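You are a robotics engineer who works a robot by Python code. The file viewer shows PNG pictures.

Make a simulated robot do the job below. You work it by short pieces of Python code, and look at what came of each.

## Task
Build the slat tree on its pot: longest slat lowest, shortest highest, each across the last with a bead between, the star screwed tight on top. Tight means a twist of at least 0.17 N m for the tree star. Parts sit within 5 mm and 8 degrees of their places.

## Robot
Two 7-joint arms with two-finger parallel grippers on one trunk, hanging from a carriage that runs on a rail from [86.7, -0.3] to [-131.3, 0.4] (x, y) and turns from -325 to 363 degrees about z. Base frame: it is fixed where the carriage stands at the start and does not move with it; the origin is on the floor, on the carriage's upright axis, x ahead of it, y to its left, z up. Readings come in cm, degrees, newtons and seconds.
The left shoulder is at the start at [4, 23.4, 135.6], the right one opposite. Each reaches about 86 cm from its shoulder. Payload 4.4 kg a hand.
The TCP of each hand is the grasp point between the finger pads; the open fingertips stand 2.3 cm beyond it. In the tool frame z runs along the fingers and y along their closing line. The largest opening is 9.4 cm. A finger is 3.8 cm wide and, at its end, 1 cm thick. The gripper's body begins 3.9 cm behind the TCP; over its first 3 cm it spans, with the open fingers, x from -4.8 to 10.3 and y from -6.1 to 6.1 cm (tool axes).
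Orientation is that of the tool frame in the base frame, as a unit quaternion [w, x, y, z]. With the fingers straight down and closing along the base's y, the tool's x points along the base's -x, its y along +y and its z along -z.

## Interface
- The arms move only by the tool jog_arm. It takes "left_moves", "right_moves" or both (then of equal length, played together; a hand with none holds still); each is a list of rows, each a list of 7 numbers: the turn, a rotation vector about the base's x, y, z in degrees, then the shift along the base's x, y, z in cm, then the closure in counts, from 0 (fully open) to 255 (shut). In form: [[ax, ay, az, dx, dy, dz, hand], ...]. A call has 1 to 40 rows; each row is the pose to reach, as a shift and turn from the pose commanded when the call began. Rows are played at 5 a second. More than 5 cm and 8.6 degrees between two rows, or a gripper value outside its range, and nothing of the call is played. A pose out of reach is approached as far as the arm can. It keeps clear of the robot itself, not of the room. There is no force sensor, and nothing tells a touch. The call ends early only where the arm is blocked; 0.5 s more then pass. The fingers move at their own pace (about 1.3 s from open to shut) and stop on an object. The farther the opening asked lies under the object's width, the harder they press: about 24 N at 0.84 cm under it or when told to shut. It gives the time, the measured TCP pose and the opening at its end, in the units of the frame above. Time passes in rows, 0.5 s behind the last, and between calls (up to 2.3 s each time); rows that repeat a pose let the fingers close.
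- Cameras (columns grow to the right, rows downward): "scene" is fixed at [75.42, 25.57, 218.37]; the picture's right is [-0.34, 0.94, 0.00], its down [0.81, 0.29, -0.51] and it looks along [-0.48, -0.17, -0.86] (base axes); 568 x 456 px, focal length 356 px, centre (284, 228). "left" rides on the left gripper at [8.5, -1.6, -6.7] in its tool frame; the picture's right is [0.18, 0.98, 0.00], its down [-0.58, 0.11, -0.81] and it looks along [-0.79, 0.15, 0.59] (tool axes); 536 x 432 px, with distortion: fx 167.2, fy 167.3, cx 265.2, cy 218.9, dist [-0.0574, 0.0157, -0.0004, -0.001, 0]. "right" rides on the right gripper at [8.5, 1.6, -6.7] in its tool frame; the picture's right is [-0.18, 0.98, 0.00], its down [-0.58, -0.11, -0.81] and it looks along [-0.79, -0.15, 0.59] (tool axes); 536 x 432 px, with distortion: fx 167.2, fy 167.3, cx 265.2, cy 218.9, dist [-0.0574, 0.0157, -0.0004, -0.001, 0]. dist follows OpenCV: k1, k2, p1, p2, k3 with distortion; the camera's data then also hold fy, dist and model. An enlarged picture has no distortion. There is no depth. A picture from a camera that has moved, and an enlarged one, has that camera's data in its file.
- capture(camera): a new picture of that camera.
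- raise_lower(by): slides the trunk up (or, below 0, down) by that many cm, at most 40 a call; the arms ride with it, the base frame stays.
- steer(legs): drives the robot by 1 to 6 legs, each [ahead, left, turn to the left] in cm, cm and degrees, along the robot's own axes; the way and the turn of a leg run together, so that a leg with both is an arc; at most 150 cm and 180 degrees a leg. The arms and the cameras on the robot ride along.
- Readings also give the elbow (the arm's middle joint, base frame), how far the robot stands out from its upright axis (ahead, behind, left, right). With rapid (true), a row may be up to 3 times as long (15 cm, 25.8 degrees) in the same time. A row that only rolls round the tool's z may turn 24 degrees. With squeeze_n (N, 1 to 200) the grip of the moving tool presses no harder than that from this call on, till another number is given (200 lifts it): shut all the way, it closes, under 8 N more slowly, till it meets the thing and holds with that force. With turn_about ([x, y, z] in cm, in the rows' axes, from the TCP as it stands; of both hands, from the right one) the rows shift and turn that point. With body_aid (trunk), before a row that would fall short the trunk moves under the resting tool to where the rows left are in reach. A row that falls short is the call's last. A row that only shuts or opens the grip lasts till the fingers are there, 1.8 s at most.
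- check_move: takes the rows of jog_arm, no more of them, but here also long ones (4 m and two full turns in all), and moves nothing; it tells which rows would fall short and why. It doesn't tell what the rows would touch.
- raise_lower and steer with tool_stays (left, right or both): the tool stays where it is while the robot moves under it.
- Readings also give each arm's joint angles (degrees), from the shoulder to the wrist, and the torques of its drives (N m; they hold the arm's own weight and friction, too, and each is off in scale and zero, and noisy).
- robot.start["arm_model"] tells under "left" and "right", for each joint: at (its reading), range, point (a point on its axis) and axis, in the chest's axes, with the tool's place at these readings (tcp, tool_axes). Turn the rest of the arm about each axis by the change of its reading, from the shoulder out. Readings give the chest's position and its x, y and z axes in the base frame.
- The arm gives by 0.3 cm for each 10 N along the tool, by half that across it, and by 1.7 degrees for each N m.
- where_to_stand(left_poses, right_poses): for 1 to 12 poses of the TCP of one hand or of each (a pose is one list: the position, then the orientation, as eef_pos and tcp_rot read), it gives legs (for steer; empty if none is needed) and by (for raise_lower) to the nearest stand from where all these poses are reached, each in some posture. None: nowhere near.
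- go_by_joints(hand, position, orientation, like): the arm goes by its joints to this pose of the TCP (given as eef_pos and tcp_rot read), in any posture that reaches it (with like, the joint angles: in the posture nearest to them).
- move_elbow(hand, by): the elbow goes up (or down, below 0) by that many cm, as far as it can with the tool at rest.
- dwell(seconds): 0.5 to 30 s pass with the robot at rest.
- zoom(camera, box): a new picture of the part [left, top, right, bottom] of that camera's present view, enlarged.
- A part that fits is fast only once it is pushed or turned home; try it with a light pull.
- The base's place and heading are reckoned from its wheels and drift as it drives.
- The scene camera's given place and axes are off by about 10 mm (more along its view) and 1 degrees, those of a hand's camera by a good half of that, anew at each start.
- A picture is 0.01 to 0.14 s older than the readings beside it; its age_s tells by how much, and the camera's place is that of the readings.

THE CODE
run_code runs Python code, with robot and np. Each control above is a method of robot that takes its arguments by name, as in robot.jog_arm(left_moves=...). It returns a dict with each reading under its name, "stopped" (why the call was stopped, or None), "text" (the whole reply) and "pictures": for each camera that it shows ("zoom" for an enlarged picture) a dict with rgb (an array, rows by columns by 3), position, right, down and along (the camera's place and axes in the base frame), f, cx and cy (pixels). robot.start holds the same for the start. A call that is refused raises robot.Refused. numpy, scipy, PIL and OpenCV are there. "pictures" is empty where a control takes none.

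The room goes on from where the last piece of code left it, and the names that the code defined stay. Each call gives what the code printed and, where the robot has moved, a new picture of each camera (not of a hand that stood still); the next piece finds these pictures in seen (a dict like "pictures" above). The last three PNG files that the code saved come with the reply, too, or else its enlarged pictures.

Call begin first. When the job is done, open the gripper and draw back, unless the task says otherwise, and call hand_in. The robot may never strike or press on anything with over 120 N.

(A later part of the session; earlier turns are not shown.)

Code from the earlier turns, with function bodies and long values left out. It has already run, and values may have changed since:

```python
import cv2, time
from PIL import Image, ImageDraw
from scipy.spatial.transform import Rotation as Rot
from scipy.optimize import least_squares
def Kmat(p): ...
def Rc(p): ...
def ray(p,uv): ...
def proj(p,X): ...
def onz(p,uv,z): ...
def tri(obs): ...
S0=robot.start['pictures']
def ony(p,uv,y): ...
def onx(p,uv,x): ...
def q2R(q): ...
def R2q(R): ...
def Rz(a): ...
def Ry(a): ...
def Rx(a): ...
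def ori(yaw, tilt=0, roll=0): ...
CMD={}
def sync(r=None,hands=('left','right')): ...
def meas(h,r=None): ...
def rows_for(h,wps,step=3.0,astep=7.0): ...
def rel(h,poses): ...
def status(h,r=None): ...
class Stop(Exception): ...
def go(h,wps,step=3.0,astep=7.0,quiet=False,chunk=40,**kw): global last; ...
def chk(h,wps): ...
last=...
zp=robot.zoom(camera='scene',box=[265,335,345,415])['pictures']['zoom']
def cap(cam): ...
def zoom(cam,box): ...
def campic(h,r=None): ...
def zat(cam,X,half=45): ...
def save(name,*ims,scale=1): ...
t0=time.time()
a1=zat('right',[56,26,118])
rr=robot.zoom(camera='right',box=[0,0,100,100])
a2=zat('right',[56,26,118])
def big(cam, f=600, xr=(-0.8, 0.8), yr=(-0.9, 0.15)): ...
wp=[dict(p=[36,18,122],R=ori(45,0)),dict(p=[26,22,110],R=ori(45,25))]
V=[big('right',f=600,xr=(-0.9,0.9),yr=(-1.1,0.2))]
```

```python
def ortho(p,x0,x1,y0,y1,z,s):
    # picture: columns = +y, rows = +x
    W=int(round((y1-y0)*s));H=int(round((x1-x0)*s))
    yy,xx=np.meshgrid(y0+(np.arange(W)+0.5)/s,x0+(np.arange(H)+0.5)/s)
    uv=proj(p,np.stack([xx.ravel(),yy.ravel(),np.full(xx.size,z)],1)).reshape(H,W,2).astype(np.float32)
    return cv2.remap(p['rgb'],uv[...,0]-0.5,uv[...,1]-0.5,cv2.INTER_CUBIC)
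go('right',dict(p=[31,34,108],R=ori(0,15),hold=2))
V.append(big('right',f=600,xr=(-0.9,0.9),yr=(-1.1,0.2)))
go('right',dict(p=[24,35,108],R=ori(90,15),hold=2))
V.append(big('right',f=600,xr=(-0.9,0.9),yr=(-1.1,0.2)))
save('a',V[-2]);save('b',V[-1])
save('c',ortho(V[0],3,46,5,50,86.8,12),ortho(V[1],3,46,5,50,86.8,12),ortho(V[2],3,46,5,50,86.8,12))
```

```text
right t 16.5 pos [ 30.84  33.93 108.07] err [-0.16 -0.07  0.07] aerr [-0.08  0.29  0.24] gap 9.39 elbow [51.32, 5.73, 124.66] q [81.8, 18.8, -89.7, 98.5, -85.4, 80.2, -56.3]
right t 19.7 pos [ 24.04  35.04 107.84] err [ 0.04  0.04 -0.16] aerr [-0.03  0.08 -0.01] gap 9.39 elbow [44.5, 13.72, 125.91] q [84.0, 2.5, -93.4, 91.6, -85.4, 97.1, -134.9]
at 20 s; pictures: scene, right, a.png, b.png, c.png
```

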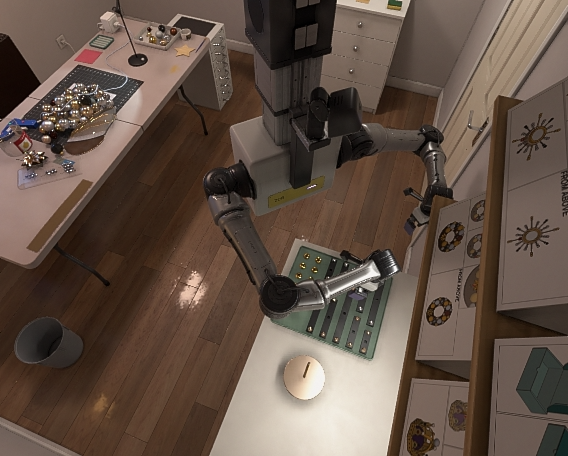

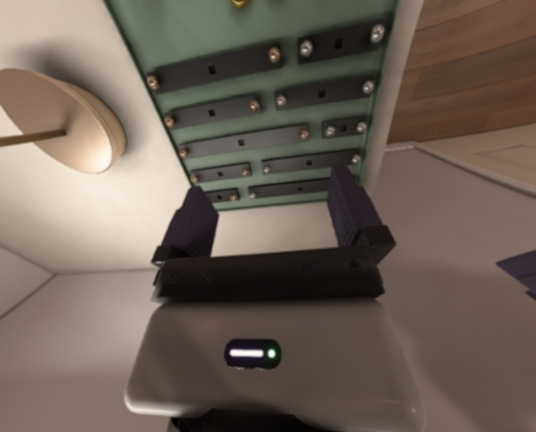

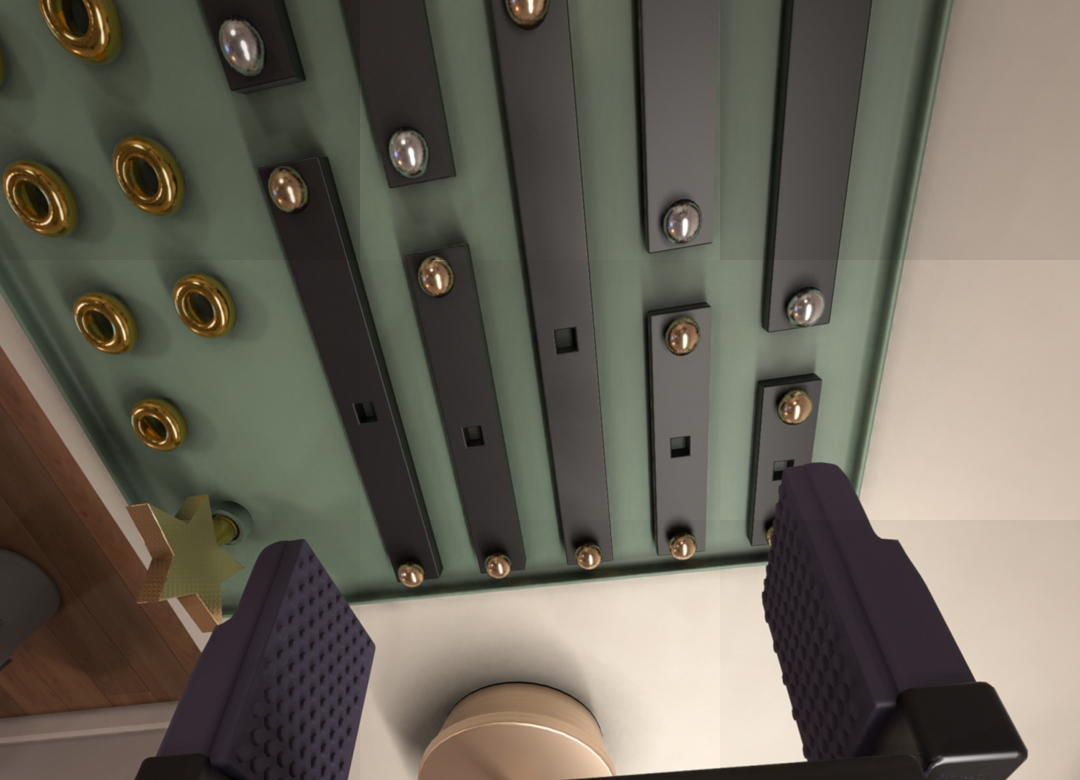

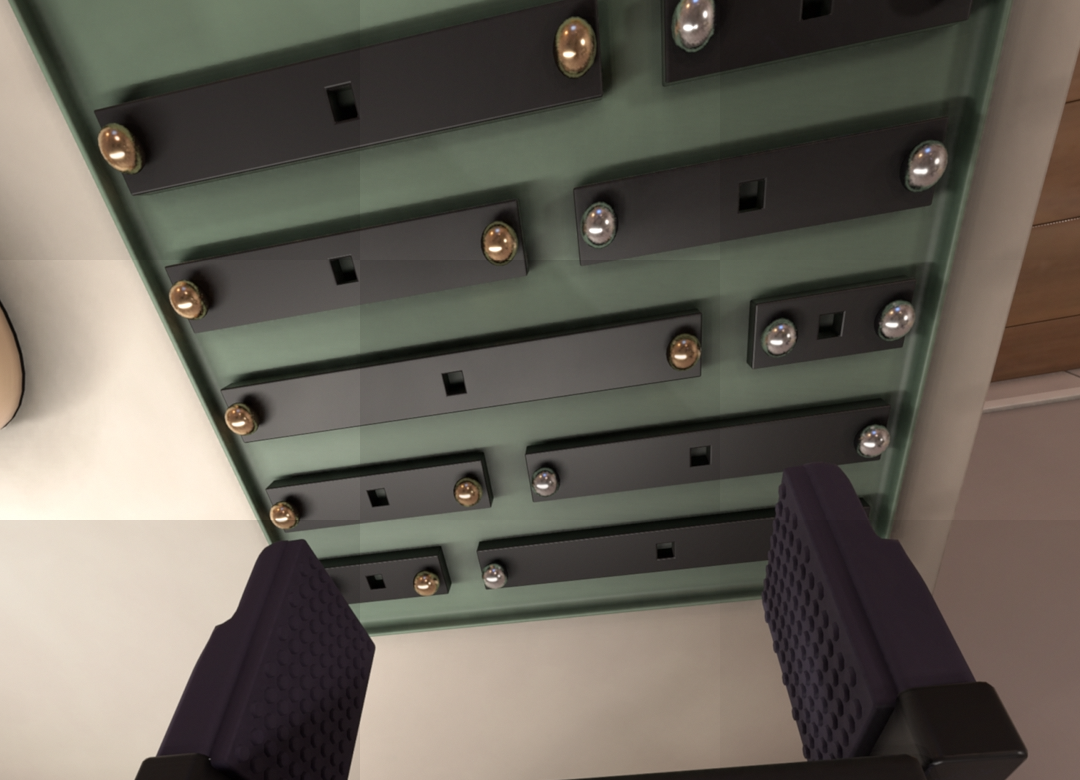

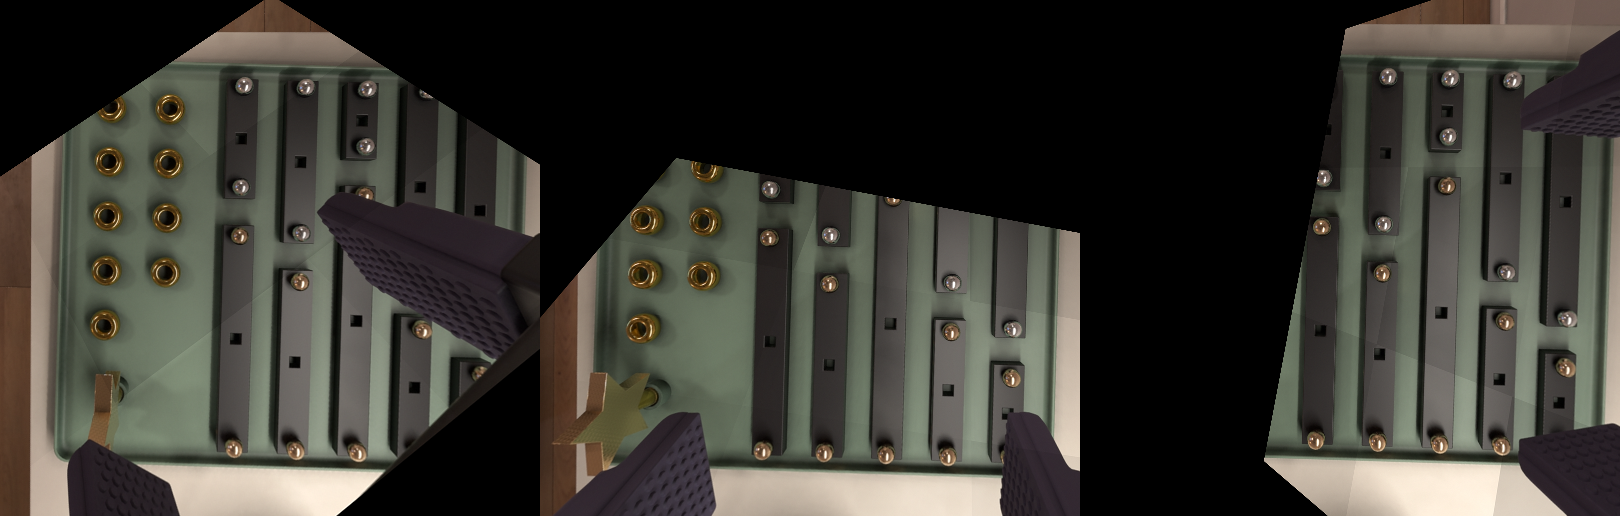

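```python
for p,R in [([30,33,100],ori(20,5)),([25,27,103],ori(-80,10)),([21,33,103],ori(-160,10)),([20,33,98],ori(0,5))]:
    go('right',dict(p=p,R=R,hold=2),astep=8.4)
    V.append(big('right',f=600,xr=(-0.9,0.9),yr=(-1.1,0.2)))
save('c',*[ortho(v,3,46,5,50,86.8,9) for v in V[3:]])
```

```text
right t 22.0 pos [29.95 32.99 99.83] err [-0.05 -0.01 -0.17] aerr [0.16 0.15 0.16] gap 9.39 elbow [49.71, 6.9, 121.37] q [76.8, 15.6, -96.2, 98.7, -99.2, 80.6, -70.9]
right t 25.0 pos [ 24.79  27.   102.93] err [-0.21  0.   -0.07] aerr [ 0.03 -0.14  0.01] gap 9.39 elbow [50.12, 3.28, 116.35] q [67.9, 20.1, -87.3, 121.5, -117.5, 89.5, 44.7]
right t 27.7 pos [ 20.9   33.08 102.72] err [-0.1   0.08 -0.28] aerr [-0.1  -0.15 -0.01] gap 9.39 elbow [44.07, 12.45, 118.09] q [72.2, 3.9, -91.0, 106.5, -115.6, 99.1, 126.9]
right t 32.2 pos [19.77 32.97 98.01] err [-0.23 -0.03  0.01] aerr [ 0.01 -0.19  0.23] gap 9.39 elbow [45.32, 12.65, 123.02] q [81.5, 4.2, -106.9, 101.8, -99.4, 70.7, -35.3]
at 32 s; pictures: scene, right, c.png
```

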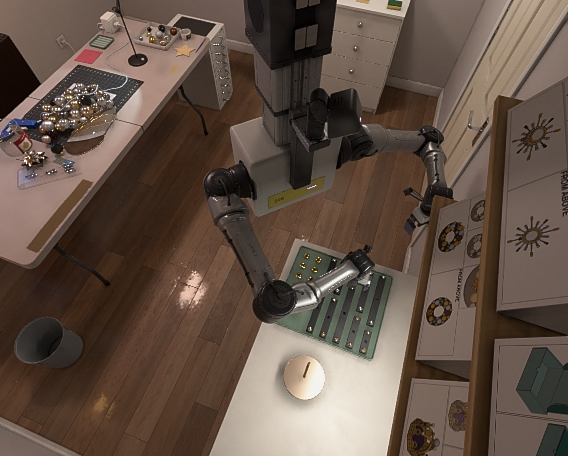

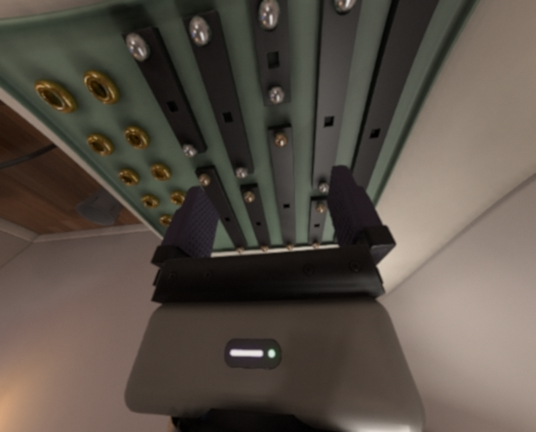

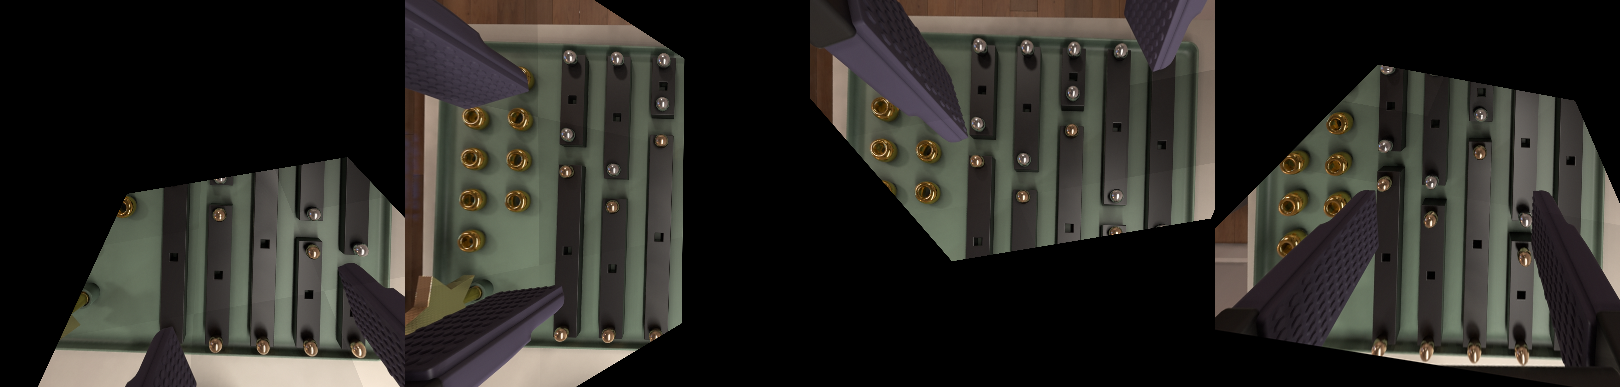

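```python
obs0={0:dict(S0=(787,268),S1=(831,379),S2=(963,384),S3=(931,536),S4=(960,614),G0=(557,550),G1=(605,622),G2=(709,629),G3=(705,731)),
1:dict(G0=(365,412),G1=(474,436),G2=(567,340),G3=(680,446)),
2:dict(G0=(342,102),G1=(344,270),G2=(455,383),G3=(378,497),G4=(376,582),S1=(751,195),S2=(831,325),S3=(700,456),S4=(665,551))}
oo={3:dict(G0=(174,257),G1=(219,275),G2=(265,243),G3=(309,294)),
4:dict(S0=(572,99),S1=(617,117),S2=(663,86),G0=(567,251),G1=(612,268),G2=(659,237)),
5:dict(S0=(982,90),S1=(1027,107),S2=(1073,76),S3=(1117,127),S4=(1162,145),G0=(978,241),G2=(1069,228)),
6:dict(S0=(1390,105),S1=(1436,124),S2=(1481,92),S3=(1525,142),S4=(1570,161),G0=(1386,257),G1=(1431,275),G2=(1477,244),G3=(1521,295))}
for i,d in oo.items():
    obs0[i]={k:proj(V[i],[3+(v+.5)/9,5+(u-405*(i-3)+.5)/9,86.8]) for k,(u,v) in d.items()}
from scipy.ndimage import map_coordinates, gaussian_filter
from scipy.optimize import minimize
def fit_square(p,c,z,ang,side=0.85,s=60,half=1.0,rng=0.25,fixside=False):
    im=ortho(p,c[0]-half,c[0]+half,c[1]-half,c[1]+half,z,s)
    g=gaussian_filter(np.log(im.astype(float).mean(2)+8),1.0)
    t=np.linspace(-0.8,0.8,21)
    def score(v):
        x,y,a,h=v; sc=0
        for k in range(4):
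            th=np.radians(a)+k*np.pi/2; n=np.array([np.cos(th),np.sin(th)]); e=np.array([-n[1],n[0]])
            P=np.array([x,y])+n*h/2+np.outer(t*h/2,e)
            f=lambda Q: map_coordinates(g,[(Q[:,0]+half)*s-.5,(Q[:,1]+half)*s-.5],order=1,mode='nearest').mean()
            d=f(P+n*0.03)-f(P-n*0.03); sc+=np.sign(d)*np.sqrt(abs(d))
        return -sc
    best=min(((score([x,y,ang,side]),x,y) for x in np.arange(-rng,rng+.01,.04) for y in np.arange(-rng,rng+.01,.04)))
    x0=np.array([best[1],best[2],side])
    r=minimize(lambda v:score([v[0],v[1],ang,side if fixside else v[2]]),x0,method='Nelder-Mead',options=dict(initial_simplex=np.vstack([x0,x0+np.eye(3)*0.03]),xatol=1e-3))
    x,y,h=r.x
    if fixside: h=side
    im=im.copy()
    for k in range(4):
        th=np.radians(ang+45)+k*np.pi/2; q=np.array([x,y])+h/np.sqrt(2)*np.array([np.cos(th),np.sin(th)])
        cv2.circle(im,(int((q[1]+half)*s),int((q[0]+half)*s)),1,(255,0,0),-1)
    return np.array([c[0]+x,c[1]+y,z]),h,-r.fun,im
OBS=[];tiles=[]
for i,d in obs0.items():
    for k,uv in d.items():
        c=onz(V[i],uv,86.8); X,h,sc,im=fit_square(V[i],c,86.8,-1.3)
        OBS.append((i,k,proj(V[i],X))); tiles.append(np.clip(im*2.0,0,255).astype(np.uint8)); print(i,k,X,round(h,3),round(sc,2),end=' | ')
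def grid(t,n):
    t=t+[np.zeros_like(t[0])]*(-len(t)%n); return np.concatenate([np.concatenate(t[i:i+n],1) for i in range(0,len(t),n)],0)
save('a',grid(tiles,10))
```

```text
0 S0 [14.54 25.1  86.8 ] 0.918 3.14 | 0 S1 [16.49 30.1  86.8 ] 0.858 2.8 | 0 S2 [13.03 35.16 86.8 ] 0.93 3.02 | 0 S3 [18.62 40.08 86.8 ] 0.775 3.36 | 0 S4 [20.56 45.   86.8 ] 0.82 3.93 | 0 G0 [31.24 24.64 86.8 ] 0.908 3.42 | 0 G1 [33.19 29.55 86.8 ] 0.872 4.01 | 0 G2 [29.75 34.68 86.8 ] 0.899 3.93 | 0 G3 [35.31 39.54 86.8 ] 0.848 3.92 | 1 G0 [31.48 24.19 86.8 ] 0.905 2.84 | 1 G1 [33.42 29.1  86.8 ] 0.903 2.93 | 1 G2 [29.97 34.2  86.8 ] 0.961 3.15 | 1 G3 [35.51 39.01 86.8 ] 0.942 3.33 | 2 G0 [30.57 25.01 86.8 ] 0.923 3.37 | 2 G1 [32.53 29.96 86.8 ] 0.915 3.63 | 2 G2 [29.06 35.1  86.8 ] 0.962 3.63 | 2 G3 [34.62 39.94 86.8 ] 0.9 3.63 | 2 G4 [36.57 44.92 86.8 ] 0.864 3.41 | 2 S1 [15.75 30.45 86.8 ] 0.933 2.9 | 2 S2 [12.28 35.59 86.8 ] 0.957 2.88 | 2 S3 [17.9  40.53 86.8 ] 0.785 2.36 | 2 S4 [19.85 45.52 86.8 ] 0.779 2.86 | 3 G0 [31.59 24.31 86.8 ] 0.915 3.66 | 3 G1 [33.57 29.27 86.8 ] 0.908 3.87 | 3 G2 [30.1  34.45 86.8 ] 0.973 3.98 | 3 G3 [35.73 39.33 86.8 ] 0.911 4.33 | 4 S0 [14.08 23.6  86.8 ] 0.905 3.09 | 4 S1 [16.04 28.56 86.8 ] 0.925 3.26 | 4 S2 [12.58 33.73 86.8 ] 0.885 2.96 | 4 G0 [30.88 23.08 86.8 ] 0.924 2.83 | 4 G1 [32.83 28.04 86.8 ] 0.929 3.23 | 4 G2 [29.35 33.21 86.8 ] 0.992 3.39 | 5 S0 [13.02 24.12 86.8 ] 0.899 3.4 | 5 S1 [15.01 29.11 86.8 ] 0.909 3.28 | 5 S2 [11.56 34.28 86.8 ] 0.87 2.85 | 5 S3 [17.16 39.11 86.8 ] 0.936 3.12 | 5 S4 [19.12 44.06 86.8 ] 0.951 2.96 | 5 G0 [29.81 23.68 86.8 ] 0.927 2.96 | 5 G2 [28.39 33.77 86.8 ] 0.915 3.09 | 6 S0 [14.8  24.53 86.8 ] 0.904 3.47 | 6 S1 [16.75 29.48 86.8 ] 0.92 3.65 | 6 S2 [13.21 34.64 86.8 ] 0.84 3.12 | 6 S3 [18.88 39.49 86.8 ] 0.967 4.17 |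 6 S4 [20.87 44.54 86.8 ] 0.946 3.79 | 6 G0 [31.61 24.03 86.8 ] 0.857 3.7 | 6 G1 [33.6  28.99 86.8 ] 0.847 3.82 | 6 G2 [30.14 34.14 86.8 ] 0.873 4.2 | 6 G3 [35.79 39.04 86.8 ] 0.855 4.44 |
at 32 s; pictures: a.png
```

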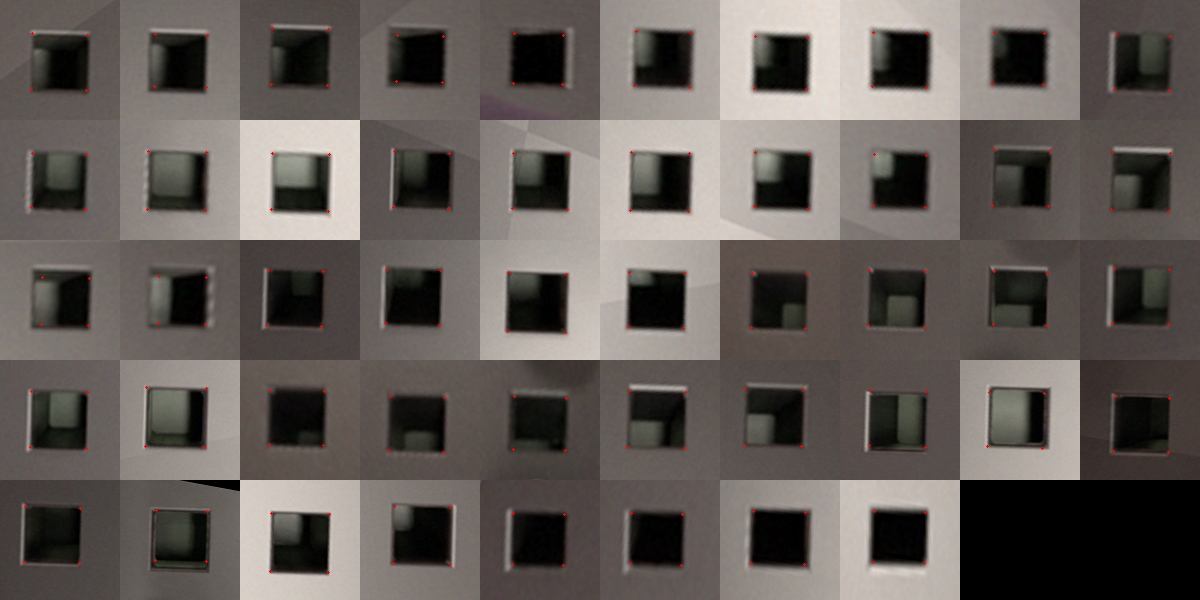

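```python
HE={'right':np.zeros(6),'left':np.zeros(6)}
TN={'right':np.array([8.5,1.6,-6.7]),'left':np.array([8.5,-1.6,-6.7])}
def fix(p,he=None,dp=np.zeros(6)):
    # corrected camera for picture p
    he=HE[p['cam']] if he is None else he
    q=dict(p); U,_,Vt=np.linalg.svd(Rc(p)); C=U@Vt; R=p['hR']
    C2=R@Rot.from_rotvec(np.radians(he[3:])).as_matrix()@R.T@C; pos=p['position']+R@he[:3]
    D=Rot.from_rotvec(np.radians(dp[3:])).as_matrix()
    C2=D@C2; pos=p['hp']+D@(pos-p['hp'])+dp[:3]
    q.update(position=pos,right=C2[:,0],down=C2[:,1],along=C2[:,2]); return q
names=sorted({k for _,k,_ in OBS})
def unpack(x): return x[:6],x[6],dict(zip(names,x[7:27].reshape(10,2))),x[27:].reshape(-1,6)
def res(x):
    he,z,H,dp=unpack(x); F=[fix(v,he,dp[i]) for i,v in enumerate(V)]; r=[]
    for i,k,uv in OBS: r+=list((proj(F[i],[*H[k],z])-uv)/0.7)
    return np.concatenate([r,(dp/np.array([.05,.05,.05,.1,.1,.1])).ravel(),he/np.array([.6,.6,.6,.8,.8,.8])])
x0=np.concatenate([np.zeros(6),[86.8],np.ravel([np.mean([onz(V[i],uv,86.8)[:2] for i,kk,uv in OBS if kk==k],0) for k in names]),np.zeros(6*len(V))])
sol=least_squares(res,x0,loss='soft_l1'); he,ZS,HOLE,dp=unpack(sol.x)
cov=np.linalg.inv(sol.jac.T@sol.jac)
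print('he',he,'sd',np.sqrt(np.diag(cov))[:7],'z',ZS); print(HOLE); print(dp); print('rms px',np.sqrt(np.mean(sol.fun[:2*len(OBS)]**2))*.7)
HE['right']=he.copy()
print(tri([(fix(a1),(296.5,169.5)),(fix(a2),(820.5-536,170))]))
for v in V: print(v['hR'].T@(v['position']-v['hp']), np.round((v['hR'].T@Rc(v)).ravel(),4).tolist())
```

```text
he [ 0.83  0.05 -0.1   0.24  0.3  -0.09] sd [0.07 0.06 0.25 0.11 0.12 0.23 0.28] z 86.9993173675299
{'G0': array([30.67, 24.04]), 'G1': array([32.62, 29.  ]), 'G2': array([29.15, 34.13]), 'G3': array([34.69, 38.99]), 'G4': array([36.62, 43.98]), 'S0': array([13.9 , 24.47]), 'S1': array([15.84, 29.45]), 'S2': array([12.32, 34.6 ]), 'S3': array([17.95, 39.47]), 'S4': array([19.89, 44.46])}
[[-0.   -0.   -0.    0.02  0.02  0.  ]
 [ 0.05 -0.01  0.04 -0.02 -0.06 -0.02]
 [ 0.01 -0.04 -0.06 -0.05 -0.01 -0.02]
 [-0.03  0.03 -0.04  0.02  0.03  0.02]
 [ 0.01  0.   -0.02  0.02  0.01  0.04]
 [-0.02  0.01  0.04 -0.01  0.01  0.02]
 [-0.   -0.    0.04 -0.04 -0.01 -0.04]]
rms px 0.46553856736545113
(array([ 55.5 ,  26.77, 115.33]), array([0.12, 0.12]))
[ 8.48  1.51 -6.53] [-0.1833, -0.5808, -0.7932, 0.983, -0.1096, -0.147, -0.0017, -0.8066, 0.591]
[ 8.35  1.58 -6.48] [-0.1854, -0.5806, -0.7928, 0.9826, -0.11, -0.1491, -0.0006, -0.8068, 0.591]
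[ 8.5   1.61 -6.82] [-0.1846, -0.581, -0.7928, 0.9828, -0.1109, -0.1477, -0.0021, -0.8064, 0.5915]
[ 8.44  1.47 -6.76] [-0.1862, -0.5822, -0.7915, 0.9825, -0.1106, -0.1497, -0.0004, -0.8055, 0.5926]
[ 8.39  1.6  -6.72] [-0.1847, -0.5809, -0.7927, 0.9827, -0.1112, -0.1476, -0.0024, -0.8063, 0.5915]
[ 8.52  1.69 -6.7 ] [-0.1849, -0.5783, -0.7946, 0.9828, -0.1099, -0.1486, -0.0014, -0.8083, 0.5888]
[ 8.45  1.5  -6.5 ] [-0.185, -0.5834, -0.791, 0.9827, -0.1116, -0.1477, -0.0022, -0.8045, 0.5939]
at 32 s; pictures: none, as the robot has not moved
```

```python
go('right',dict(p=[30,25,108],R=ori(30,0)))
go('right',dict(p=[42,14,122],R=ori(30,-5)))
FZ=[]
for g in (0,130,190,255):
    go('right',dict(g=g,hold=3),quiet=True)
    z=big('right',f=700,xr=(-0.7,0.7),yr=(-0.6,0.3)); z['gap']=last['right_finger_gap']; FZ.append(z); print(g,z['gap'])
save('a',FZ[0]);save('b',FZ[2]);save('c',FZ[3])
```

```text
right t 34.0 pos [ 29.96  24.97 107.88] err [-0.04 -0.03 -0.12] aerr [ 0.19  0.17 -0.09] gap 9.39 elbow [53.14, 3.04, 132.13] q [94.7, 23.3, -105.4, 120.6, -93.3, 76.0, -67.5]
right t 36.1 pos [ 41.86  13.97 121.92] err [-0.14 -0.03 -0.08] aerr [0.12 0.29 0.06] gap 9.39 elbow [56.11, -15.86, 138.45] q [110.7, 51.6, -98.2, 130.6, -79.9, 87.9, -86.7]
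0 9.39
130 4.63
190 2.39
255 0.03
at 42 s; pictures: scene, right, a.png, b.png, c.png
```

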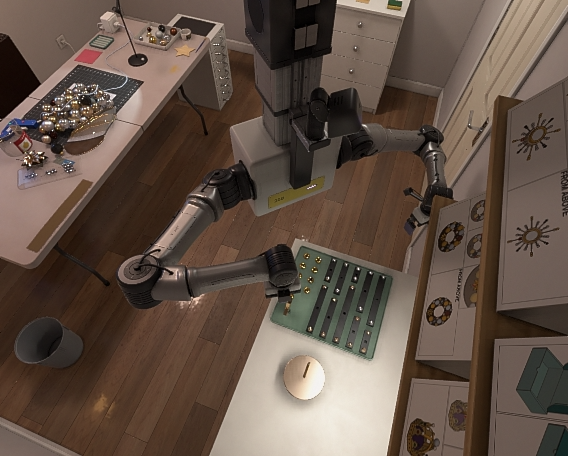

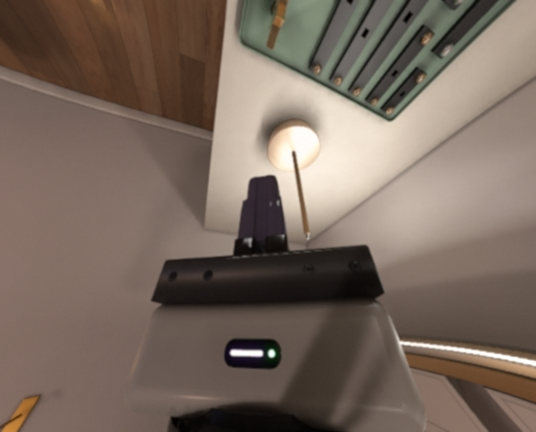

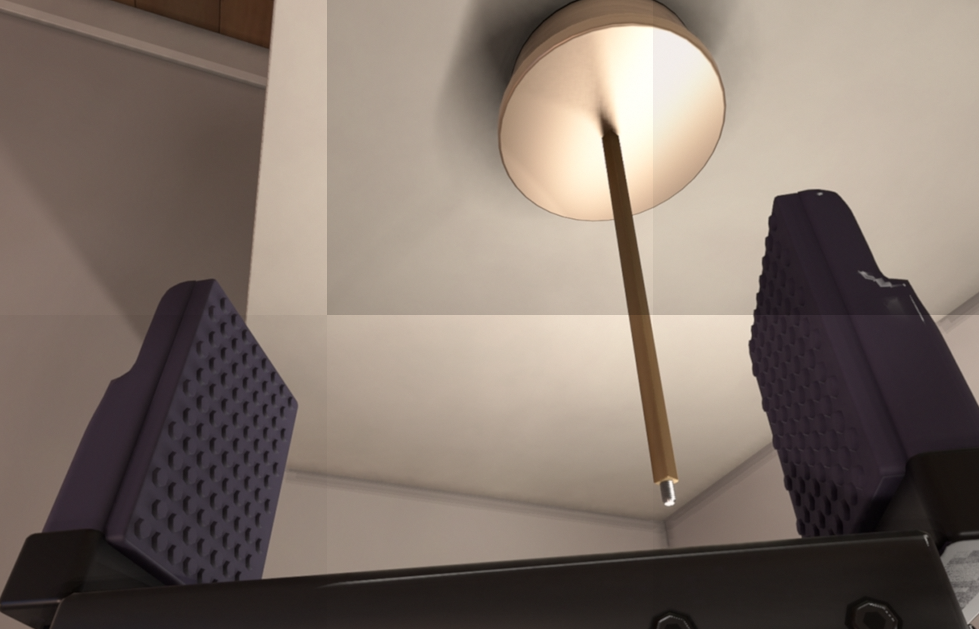

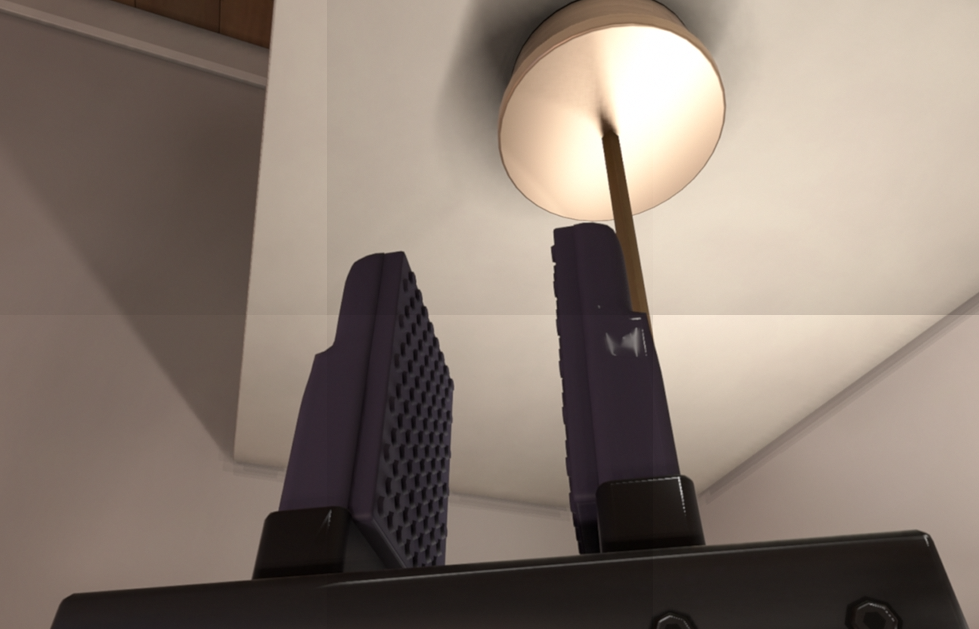

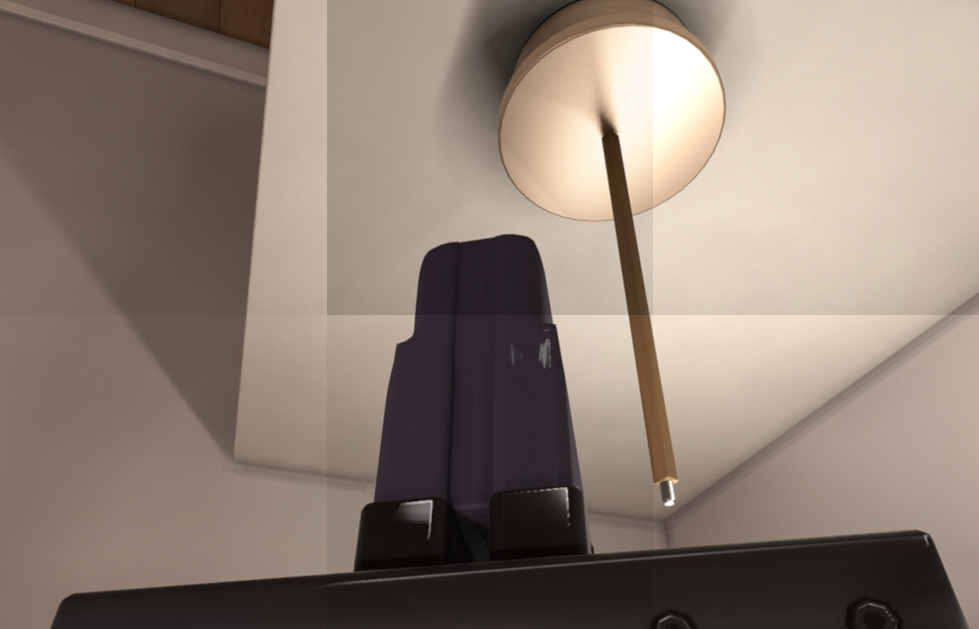

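```python
CN={}
for h in ('right','left'):
    s=1 if h=='right' else -1
    al=np.array([-8.5,-1.6*s,6.7]);
    CN[h]=None
CN['right']=np.mean([v['hR'].T@Rc(v) for v in V+[a1,a2]],0); U,_,Vt=np.linalg.svd(CN['right']); CN['right']=U@Vt
CN['left']=np.diag([1,-1,1])@CN['right']@np.diag([-1,1,1]); print(CN['left'].T)
def tcam(p,he=None,shift=(0,0,0)):
    # picture p with the camera placed in the tool frame
    h=p['cam']; he=HE[h] if he is None else he
    C=Rot.from_rotvec(np.radians(he[3:])).as_matrix()@CN[h]
    q=dict(p); q.update(position=TN[h]+he[:3]+np.array(shift),right=C[:,0],down=C[:,1],along=C[:,2]); return q
dy=(9.39-2.39)/2
print('A near',tri([(tcam(FZ[0]),(214,280)),(tcam(FZ[2],shift=(0,-dy,0)),(404,251))]))
print('A far',tri([(tcam(FZ[0]),(298,405)),(tcam(FZ[2],shift=(0,-dy,0)),(454,383))]))
print('B near',tri([(tcam(FZ[0]),(775,197)),(tcam(FZ[2],shift=(0,dy,0)),(554,229))]))
print('B far',tri([(tcam(FZ[0]),(751,346)),(tcam(FZ[2],shift=(0,dy,0)),(560,372))]))
print('A step',tri([(tcam(FZ[0]),(112,381)),(tcam(FZ[3],shift=(0,-4.68,0)),(397,344))]))
print('B step',tri([(tcam(FZ[0]),(907,280)),(tcam(FZ[3],shift=(0,4.68,0)),(555,323))]))
print('closed mid', onz(tcam(FZ[3]),(476,239),2.3))
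```

```text
[[ 0.18  0.98  0.  ]
 [-0.58  0.11 -0.81]
 [-0.79  0.15  0.59]]
A near (array([ 1.87, -4.76,  2.58]), array([0.01, 0.01]))
A far (array([-1.74, -4.72,  2.56]), array([0.04, 0.04]))
B near (array([1.84, 4.79, 2.63]), array([0., 0.]))
B far (array([-0.86,  4.56,  1.87]), array([0.03, 0.03]))
A step (array([ 2.05, -5.82,  0.26]), array([0.01, 0.01]))
B step (array([2.08, 5.89, 0.24]), array([0.01, 0.01]))
closed mid [2.13 0.04 2.3 ]
at 42 s; pictures: none, as the robot has not moved
```

```python
def fres(he):
    A=tri([(tcam(FZ[0],he),(214,280)),(tcam(FZ[2],he,(0,-dy,0)),(404,251))])[0]
    Af=tri([(tcam(FZ[0],he),(298,405)),(tcam(FZ[2],he,(0,-dy,0)),(454,383))])[0]
    B=tri([(tcam(FZ[0],he),(775,197)),(tcam(FZ[2],he,(0,dy,0)),(554,229))])[0]
    return np.array([((A[2]+Af[2]+B[2])/3-2.3)/.07,(A[0]+Af[0])/2/.06,(A[1]+B[1])/2/.03,(A[0]-B[0])/.04,(A[2]-B[2])/.04])
sol=least_squares(lambda x:np.concatenate([res(x),fres(x[:6])]),sol.x,loss='soft_l1'); he,ZS,HOLE,dp=unpack(sol.x)
cov=np.linalg.inv(sol.jac.T@sol.jac)
print('he',he,'sd',np.sqrt(np.diag(cov))[:7],'z',ZS,fres(he)); print(HOLE); print(np.abs(dp).max(0))
HE['right']=he.copy()
T,e=tri([(fix(a1),(296.5,169.5)),(fix(a2),(820.5-536,170)),(fix(FZ[0]),(669.5,502))]); print(T,e)
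go('right',dict(p=[46,18,124],R=ori(45,0),g=0))
RV=[]
for yaw in (90,45,0,-45):
    go('right',dict(p=[55.5,26.7,121.5],R=ori(yaw,0),hold=2))
    z=zoom('right',(lambda u:[u[0]-45,u[1]-46,u[0]+45,u[1]+26])(proj(campic('right'),T+[0,0,0])+[0,-6])); z['cmd']=[c.copy() for c in CMD['right'][:2]]; RV.append(z)
save('a',grid([z['rgb'] for z in RV],2))
```

```text
he [ 0.83  0.01 -0.38  0.23  0.38 -0.27] sd [0.06 0.04 0.08 0.1  0.11 0.17 0.13] z 87.31686099649144 [ 0.4   0.95 -0.06  0.16 -0.96]
{'G0': array([30.68, 24.08]), 'G1': array([32.61, 29.03]), 'G2': array([29.13, 34.15]), 'G3': array([34.64, 39.  ]), 'G4': array([36.53, 43.98]), 'S0': array([13.94, 24.47]), 'S1': array([15.86, 29.44]), 'S2': array([12.34, 34.57]), 'S3': array([17.94, 39.44]), 'S4': array([19.86, 44.42])}
[0.04 0.06 0.07 0.05 0.06 0.05]
[ 55.5   26.86 115.5 ] [0.14 0.13 0.02]
right t 42.8 pos [ 45.78  17.99 123.81] err [-0.22 -0.01 -0.19] aerr [0.02 0.26 0.43] gap 6.15 elbow [56.07, -13.08, 138.8] q [109.2, 47.7, -96.8, 116.4, -75.0, 90.9, -112.0]
right t 45.2 pos [ 55.33  26.5  121.35] err [-0.17 -0.2  -0.15] aerr [ 0.08 -0.24 -0.65] gap 9.4 elbow [56.1, -5.64, 131.12] q [90.9, 37.5, -79.5, 89.2, -89.6, 101.1, -172.2]
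right t 47.0 pos [ 55.36  26.47 121.36] err [-0.14 -0.23 -0.14] aerr [ 0.15 -0.06 -0.84] gap 9.4 elbow [56.46, -5.66, 131.12] q [90.7, 37.6, -79.1, 89.3, -89.7, 101.1, -127.1]
right t 48.9 pos [ 55.35  26.51 121.34] err [-0.15 -0.19 -0.16] aerr [ 0.11 -0.34 -0.8 ] gap 9.4 elbow [56.08, -5.35, 131.23] q [90.5, 37.4, -78.8, 89.1, -90.0, 101.5, -82.2]
right t 50.8 pos [ 55.32  26.43 121.38] err [-0.18 -0.27 -0.12] aerr [ 0.11 -0.04 -0.65] gap 9.4 elbow [56.09, -5.74, 131.31] q [90.6, 37.6, -79.5, 89.4, -89.7, 100.8, -37.1]
at 51 s; pictures: scene, right, a.png
```

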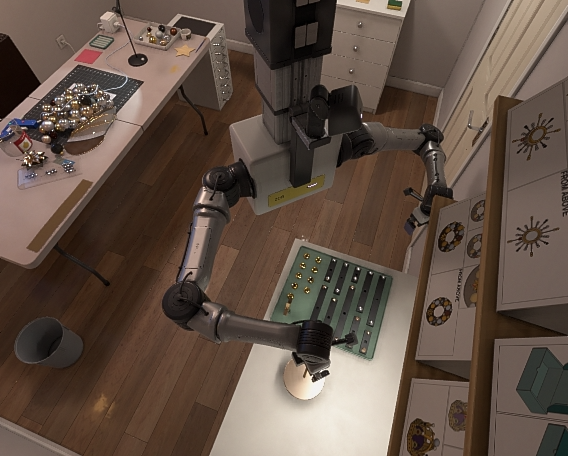

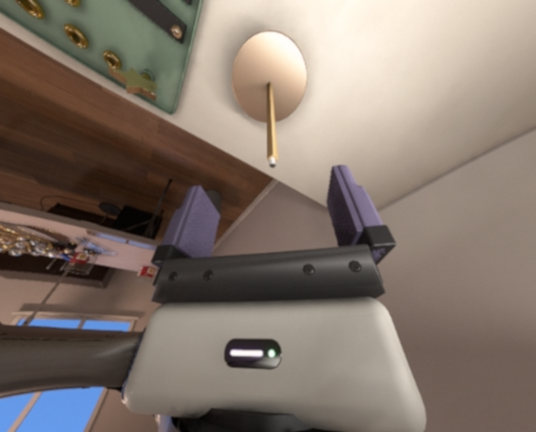

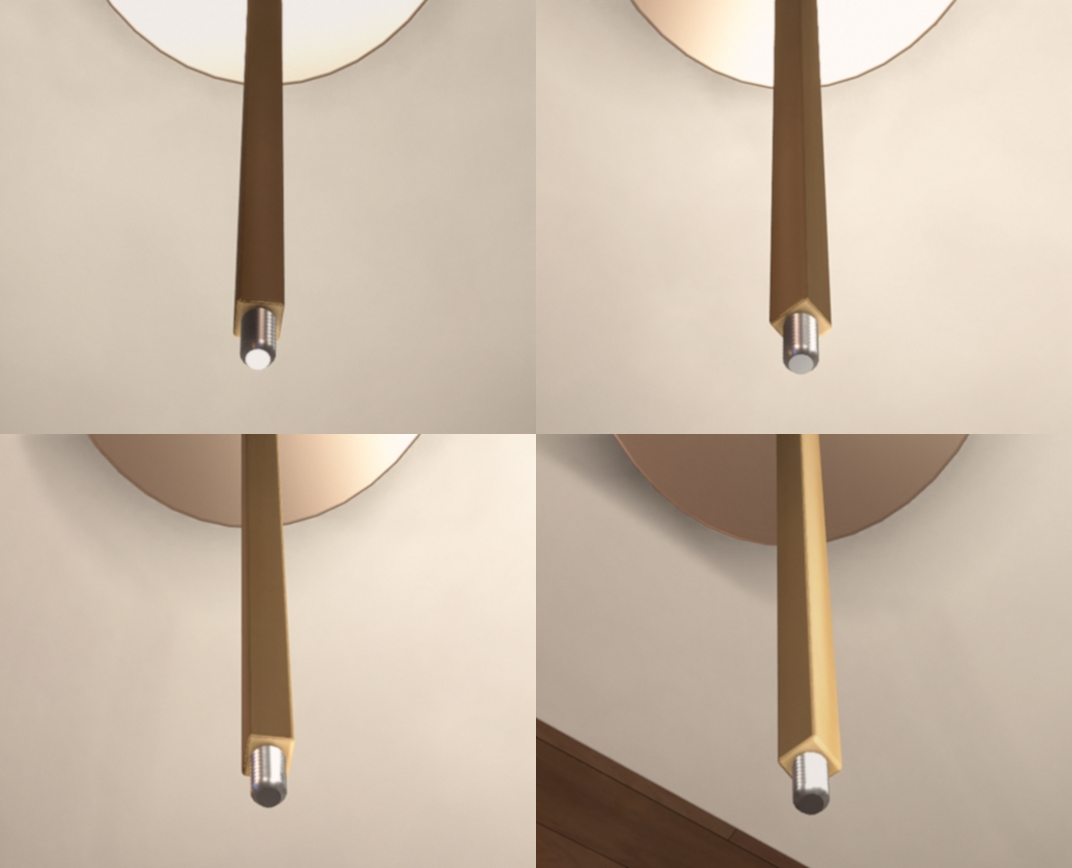

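```python
def campose(p):
    # TCP pose from the camera's given place (less noisy than the TCP reading?)
    h=p['cam']; U,_,Vt=np.linalg.svd(Rc(p)); R=(U@Vt)@CN[h].T; return p['position']-R@TN[h],R
for z in RV:
    p,R=campose(z); print(p-z['cmd'][0],np.degrees(Rot.from_matrix(R@z['cmd'][1].T).as_rotvec()), '| reading',z['hp']-z['cmd'][0])
tips=[(258,359),(801-536,364),(268,797-434),(811-536,804-434)]
T,e=tri([(fix(z),uv) for z,uv in zip(RV,tips)]); print('tip',T,e)
cor=[[(237,302),(284,304),(234,333),(281,337)],[(770-536,323),(807-536,297),(832-536,325)],[(250,736-434),(294,739-434),(243,773-434)],[(779-536,761-434),(815-536,735-434),(842-536,770-434)]]
def rodres(x):
    a,w,dz=x; r=[]
    for z,uv,cs in zip(RV,tips,cor):
        f=fix(z); t=onz(f,uv,T[2])
        P=np.array([t+[w/2**.5*np.cos(np.radians(a+45+90*k)),w/2**.5*np.sin(np.radians(a+45+90*k)),-dz] for k in range(4)]); U=proj(f,P)
        for c in cs: d=U-np.array(c); r+=list(d[np.argmin(np.linalg.norm(d,axis=1))])
    return np.array(r)
s=least_squares(rodres,[0,0.75,1.1]); print('angle,width,stud',s.x,np.abs(s.fun).max())
print('pot top',tri([(fix(FZ[0]),(610,131)),(fix(big('right',f=300,xr=(-0.5,0.5),yr=(-1.2,-0.2))),(0,0))])[0] if 0 else '')
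o,d=ray(fix(FZ[0]),(610,131)); t=np.linalg.norm(T[:2]-o[:2])/np.linalg.norm(d[:2]); print('rod foot',o+d*t)
ims=[ortho(fix(z),T[0]-1,T[0]+1,T[1]-1,T[1]+1,T[2]-s.x[2],130) for z in RV]; save('a',*ims)
ims=[ortho(fix(v),5,44,8,50,ZS,20) for v in (V[0],V[2])]; save('b',*ims)
```

```text
[-0.12 -0.15 -0.05] [ 0.   -0.22 -0.64] | reading [-0.17 -0.2  -0.15]
[-0.09 -0.2  -0.13] [ 0.15 -0.06 -0.84] | reading [-0.14 -0.23 -0.14]
[-0.06 -0.17 -0.14] [-0.13 -0.1  -0.76] | reading [-0.15 -0.19 -0.16]
[-0.21 -0.29 -0.33] [ 0.02 -0.05 -0.72] | reading [-0.18 -0.27 -0.12]
tip [ 55.65  26.92 115.55] [0.08 0.03 0.02 0.09]
angle,width,stud [-17.52   0.73   1.05] 3.572923168888849
pot top 
rod foot [55.58 27.01 90.37]
at 51 s; pictures: a.png, b.png
```

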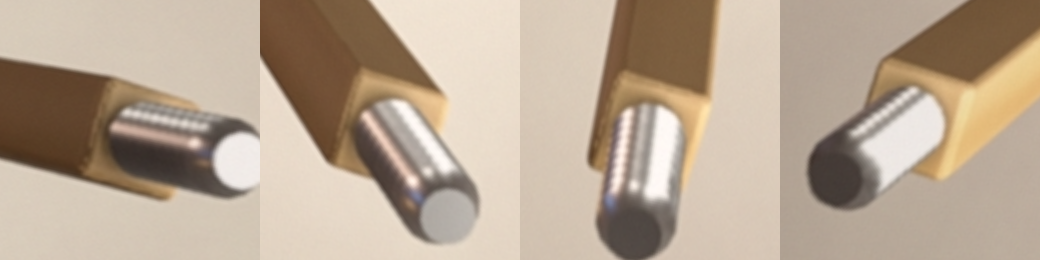

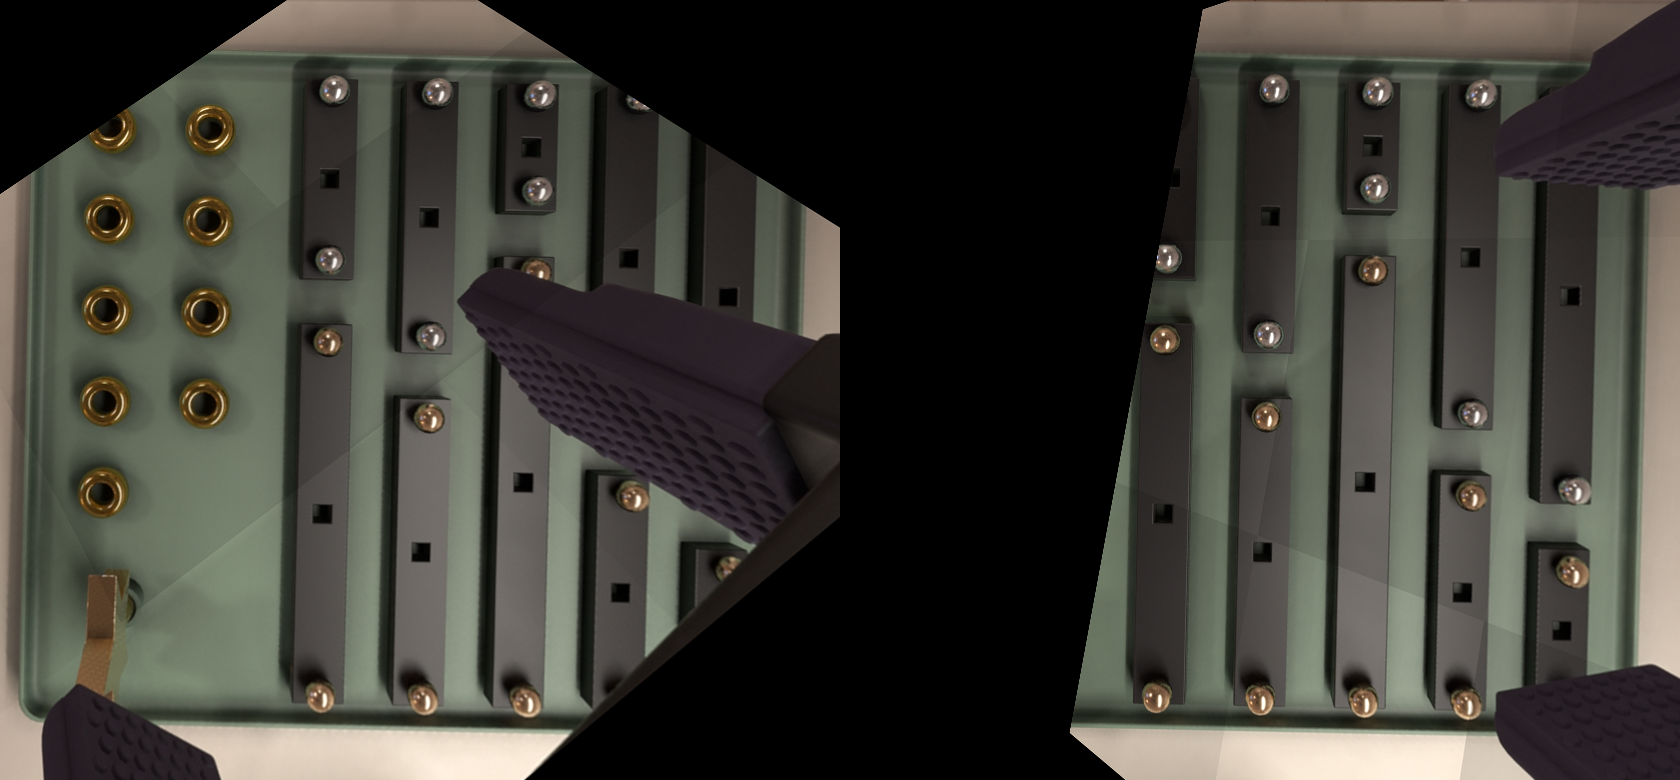

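```python
CMD['right'][0]+=np.array([-0.14,-0.2,-0.14]); CMD['right'][1]=Rot.from_rotvec(np.radians([0.06,-0.13,-0.74])).as_matrix()@CMD['right'][1]
TIP=T.copy(); RA=-17.3
def lsafe():
    e=last['left_elbow']
    if e[1]>58.5 or (e[0]>-8 and e[1]>36 and e[2]>123): raise Stop('left elbow near wall/shelf %s'%e)
for p,y in [([-5,48,107],38),([-3,45,107.5],30),([0,42,108],28),([4,39,108],28),([8,37,108],28),([12,35,108],28)]:
    go('left',dict(p=p,R=ori(y,0))); lsafe()
print(proj(campic('left'),TIP))
```

```text
left t 51.7 pos [ -5.04  47.97 106.95] err [-0.04 -0.03 -0.05] aerr [0.29 0.22 0.07] gap 9.39 elbow [-37.29, 46.39, 119.47] q [-2.1, 74.0, -4.1, 138.9, 74.5, -98.3, 40.9]
left t 52.6 pos [ -2.98  45.01 107.61] err [0.02 0.01 0.11] aerr [ 0.3   0.2  -0.09] gap 9.39 elbow [-34.91, 47.59, 117.78] q [10.2, 70.3, -16.1, 142.8, 73.6, -102.5, 40.2]
t: 53.4
left_eef_pos: [-1.33, 43.63, 107.94]
left_tcp_rot: [0.0, -0.251, 0.968, 0.0]
left_finger_gap: 9.39
left_joint angles: [18.0, 67.3, -23.0, 143.8, 74.1, -105.3, 43.6]
left_joint torques: [8.64, 15.72, 4.24, 2.81, 0.14, 0.36, -0.11]
left_elbow: [-32.8, 48.71, 116.42]
left hand out of reach, approached as far as the arm can: row 2 (row 2: joint 4 at its end (1 is at the shoulder); short by 2.2 cm and 1.0 degrees)
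right_eef_pos: [55.33, 26.47, 121.38]
right_tcp_rot: [0.0, 0.387, 0.922, 0.001]
right_finger_gap: 9.4
right_joint angles: [90.8, 37.5, -79.5, 89.2, -89.6, 101.0, -37.4]
right_joint torques: [19.26, 1.04, 10.43, -0.19, -0.05, 0.17, 0.15]
right_elbow: [56.04, -5.85, 131.45]
left joints allow a turn about the tool's z of: [210.0, -130.0]
trunk travel left (down, up): [-52.0, 25.0]
robot x, y, heading: [-0.06, -0.46, 45.2]
stands out: [63.9, 9.4, 65.5, 51.4]
chest position: [-0.05, 0.14, 130.24]
chest axes: [[0.7035, 0.7107, -0.0001], [-0.7107, 0.7035, 0.0002], [0.0002, 0.0, 1.0]]
left t 53.4 pos [ -1.33  43.63 107.94] err [-1.33  1.63 -0.06] aerr [-0.   -0.    1.07] gap 9.39 elbow [-32.8, 48.71, 116.42] q [18.0, 67.3, -23.0, 143.8, 74.1, -105.3, 43.6]
Traceback (most recent call last):
  File "code22", line 8, in <module>
    go('left',dict(p=p,R=ori(y,0))); lsafe()
    ~~^^^^^^^^^^^^^^^^^^^^^^^^^^^^^
  File "code6", line 56, in go
    print(r['text']); status(h); sync(r,(h,)); raise Stop(str(r['stopped']))
                                               ^^^^^^^^^^^^^^^^^^^^^^^^^^^^^
Stop: None
at 53 s; pictures: scene, left
```

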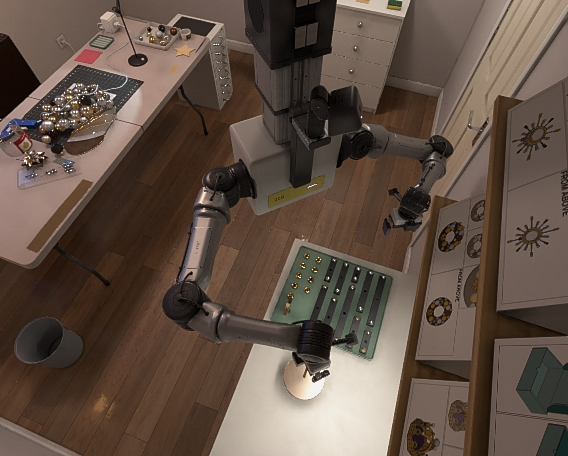

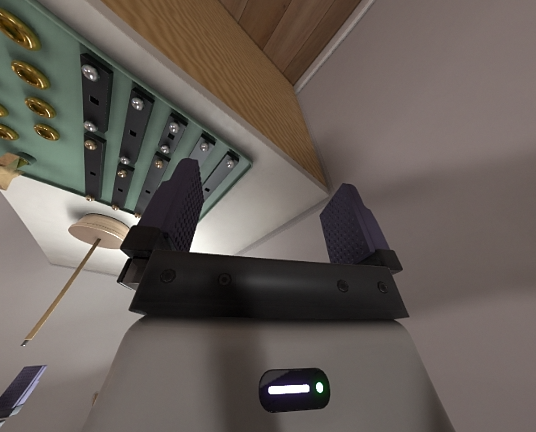

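```python
for p,y in [([3,43,108],25),([8,40,108],22),([13,37,108],22)]:
    go('left',dict(p=p,R=ori(y,0))); lsafe()
def look(cam,X,halfw,halfh,s,fixed=True):
    # upright virtual view centred on X; s px per cm at X's distance
    X=np.array(X,float); base=campic(cam) if cam!='scene' else S0['scene']; o=base['position']
    al=(X-o); D=np.linalg.norm(al); al/=D; rt=np.cross(al,[0,0,1]); rt/=np.linalg.norm(rt); dn=np.cross(al,rt)
    P=np.array([X+a*halfw*rt+b*halfh*dn for a in(-1,0,1) for b in(-1,0,1)]); uv=proj(base,P); W0,H0=(568,456) if cam=='scene' else (536,432)
    b=[max(0,uv[:,0].min()-3),max(0,uv[:,1].min()-3),min(W0,uv[:,0].max()+3),min(H0,uv[:,1].max()+3)]
    z=zoom(cam,b); zf=fix(z) if cam!='scene' and fixed else z
    W,H=int(2*halfw*s),int(2*halfh*s); v=dict(position=zf['position'],right=rt,down=dn,along=al,f=D*s,cx=W/2,cy=H/2)
    Hm=Kmat(zf)@Rc(zf).T@Rc(v)@np.linalg.inv(Kmat(v)); Tm=np.array([[1,0,-.5],[0,1,-.5],[0,0,1]]); Hm=Tm@Hm@np.linalg.inv(Tm)
    v['rgb']=cv2.warpPerspective(z['rgb'],Hm,(W,H),flags=cv2.INTER_CUBIC|cv2.WARP_INVERSE_MAP); v['src']=z; return v
v1=look('left',TIP+[0,0,-7],14,24,16); v2=look('left',TIP+[0,0,0],4,4,80)
save('a',v1,v2); print(v2['src']['f'])
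```

```text
left t 54.3 pos [  3.08  43.13 107.9 ] err [ 0.08  0.13 -0.1 ] aerr [-0.05  0.22 -0.04] gap 9.39 elbow [-27.31, 50.85, 114.29] q [31.9, 60.2, -36.0, 140.5, 73.4, -108.9, 44.3]
left t 55.2 pos [  7.87  40.36 107.94] err [-0.13  0.36 -0.06] aerr [ 0.18  0.27 -0.1 ] gap 9.39 elbow [-20.62, 52.69, 114.86] q [45.8, 53.0, -51.9, 138.6, 73.2, -108.8, 50.8]
left t 56.1 pos [ 12.93  37.29 107.87] err [-0.07  0.29 -0.13] aerr [0.05 0.36 0.01] gap 9.39 elbow [-14.1, 54.06, 116.41] q [58.0, 45.2, -66.1, 135.0, 74.2, -105.7, 59.6]
960.1
at 56 s; pictures: scene, left, a.png
```

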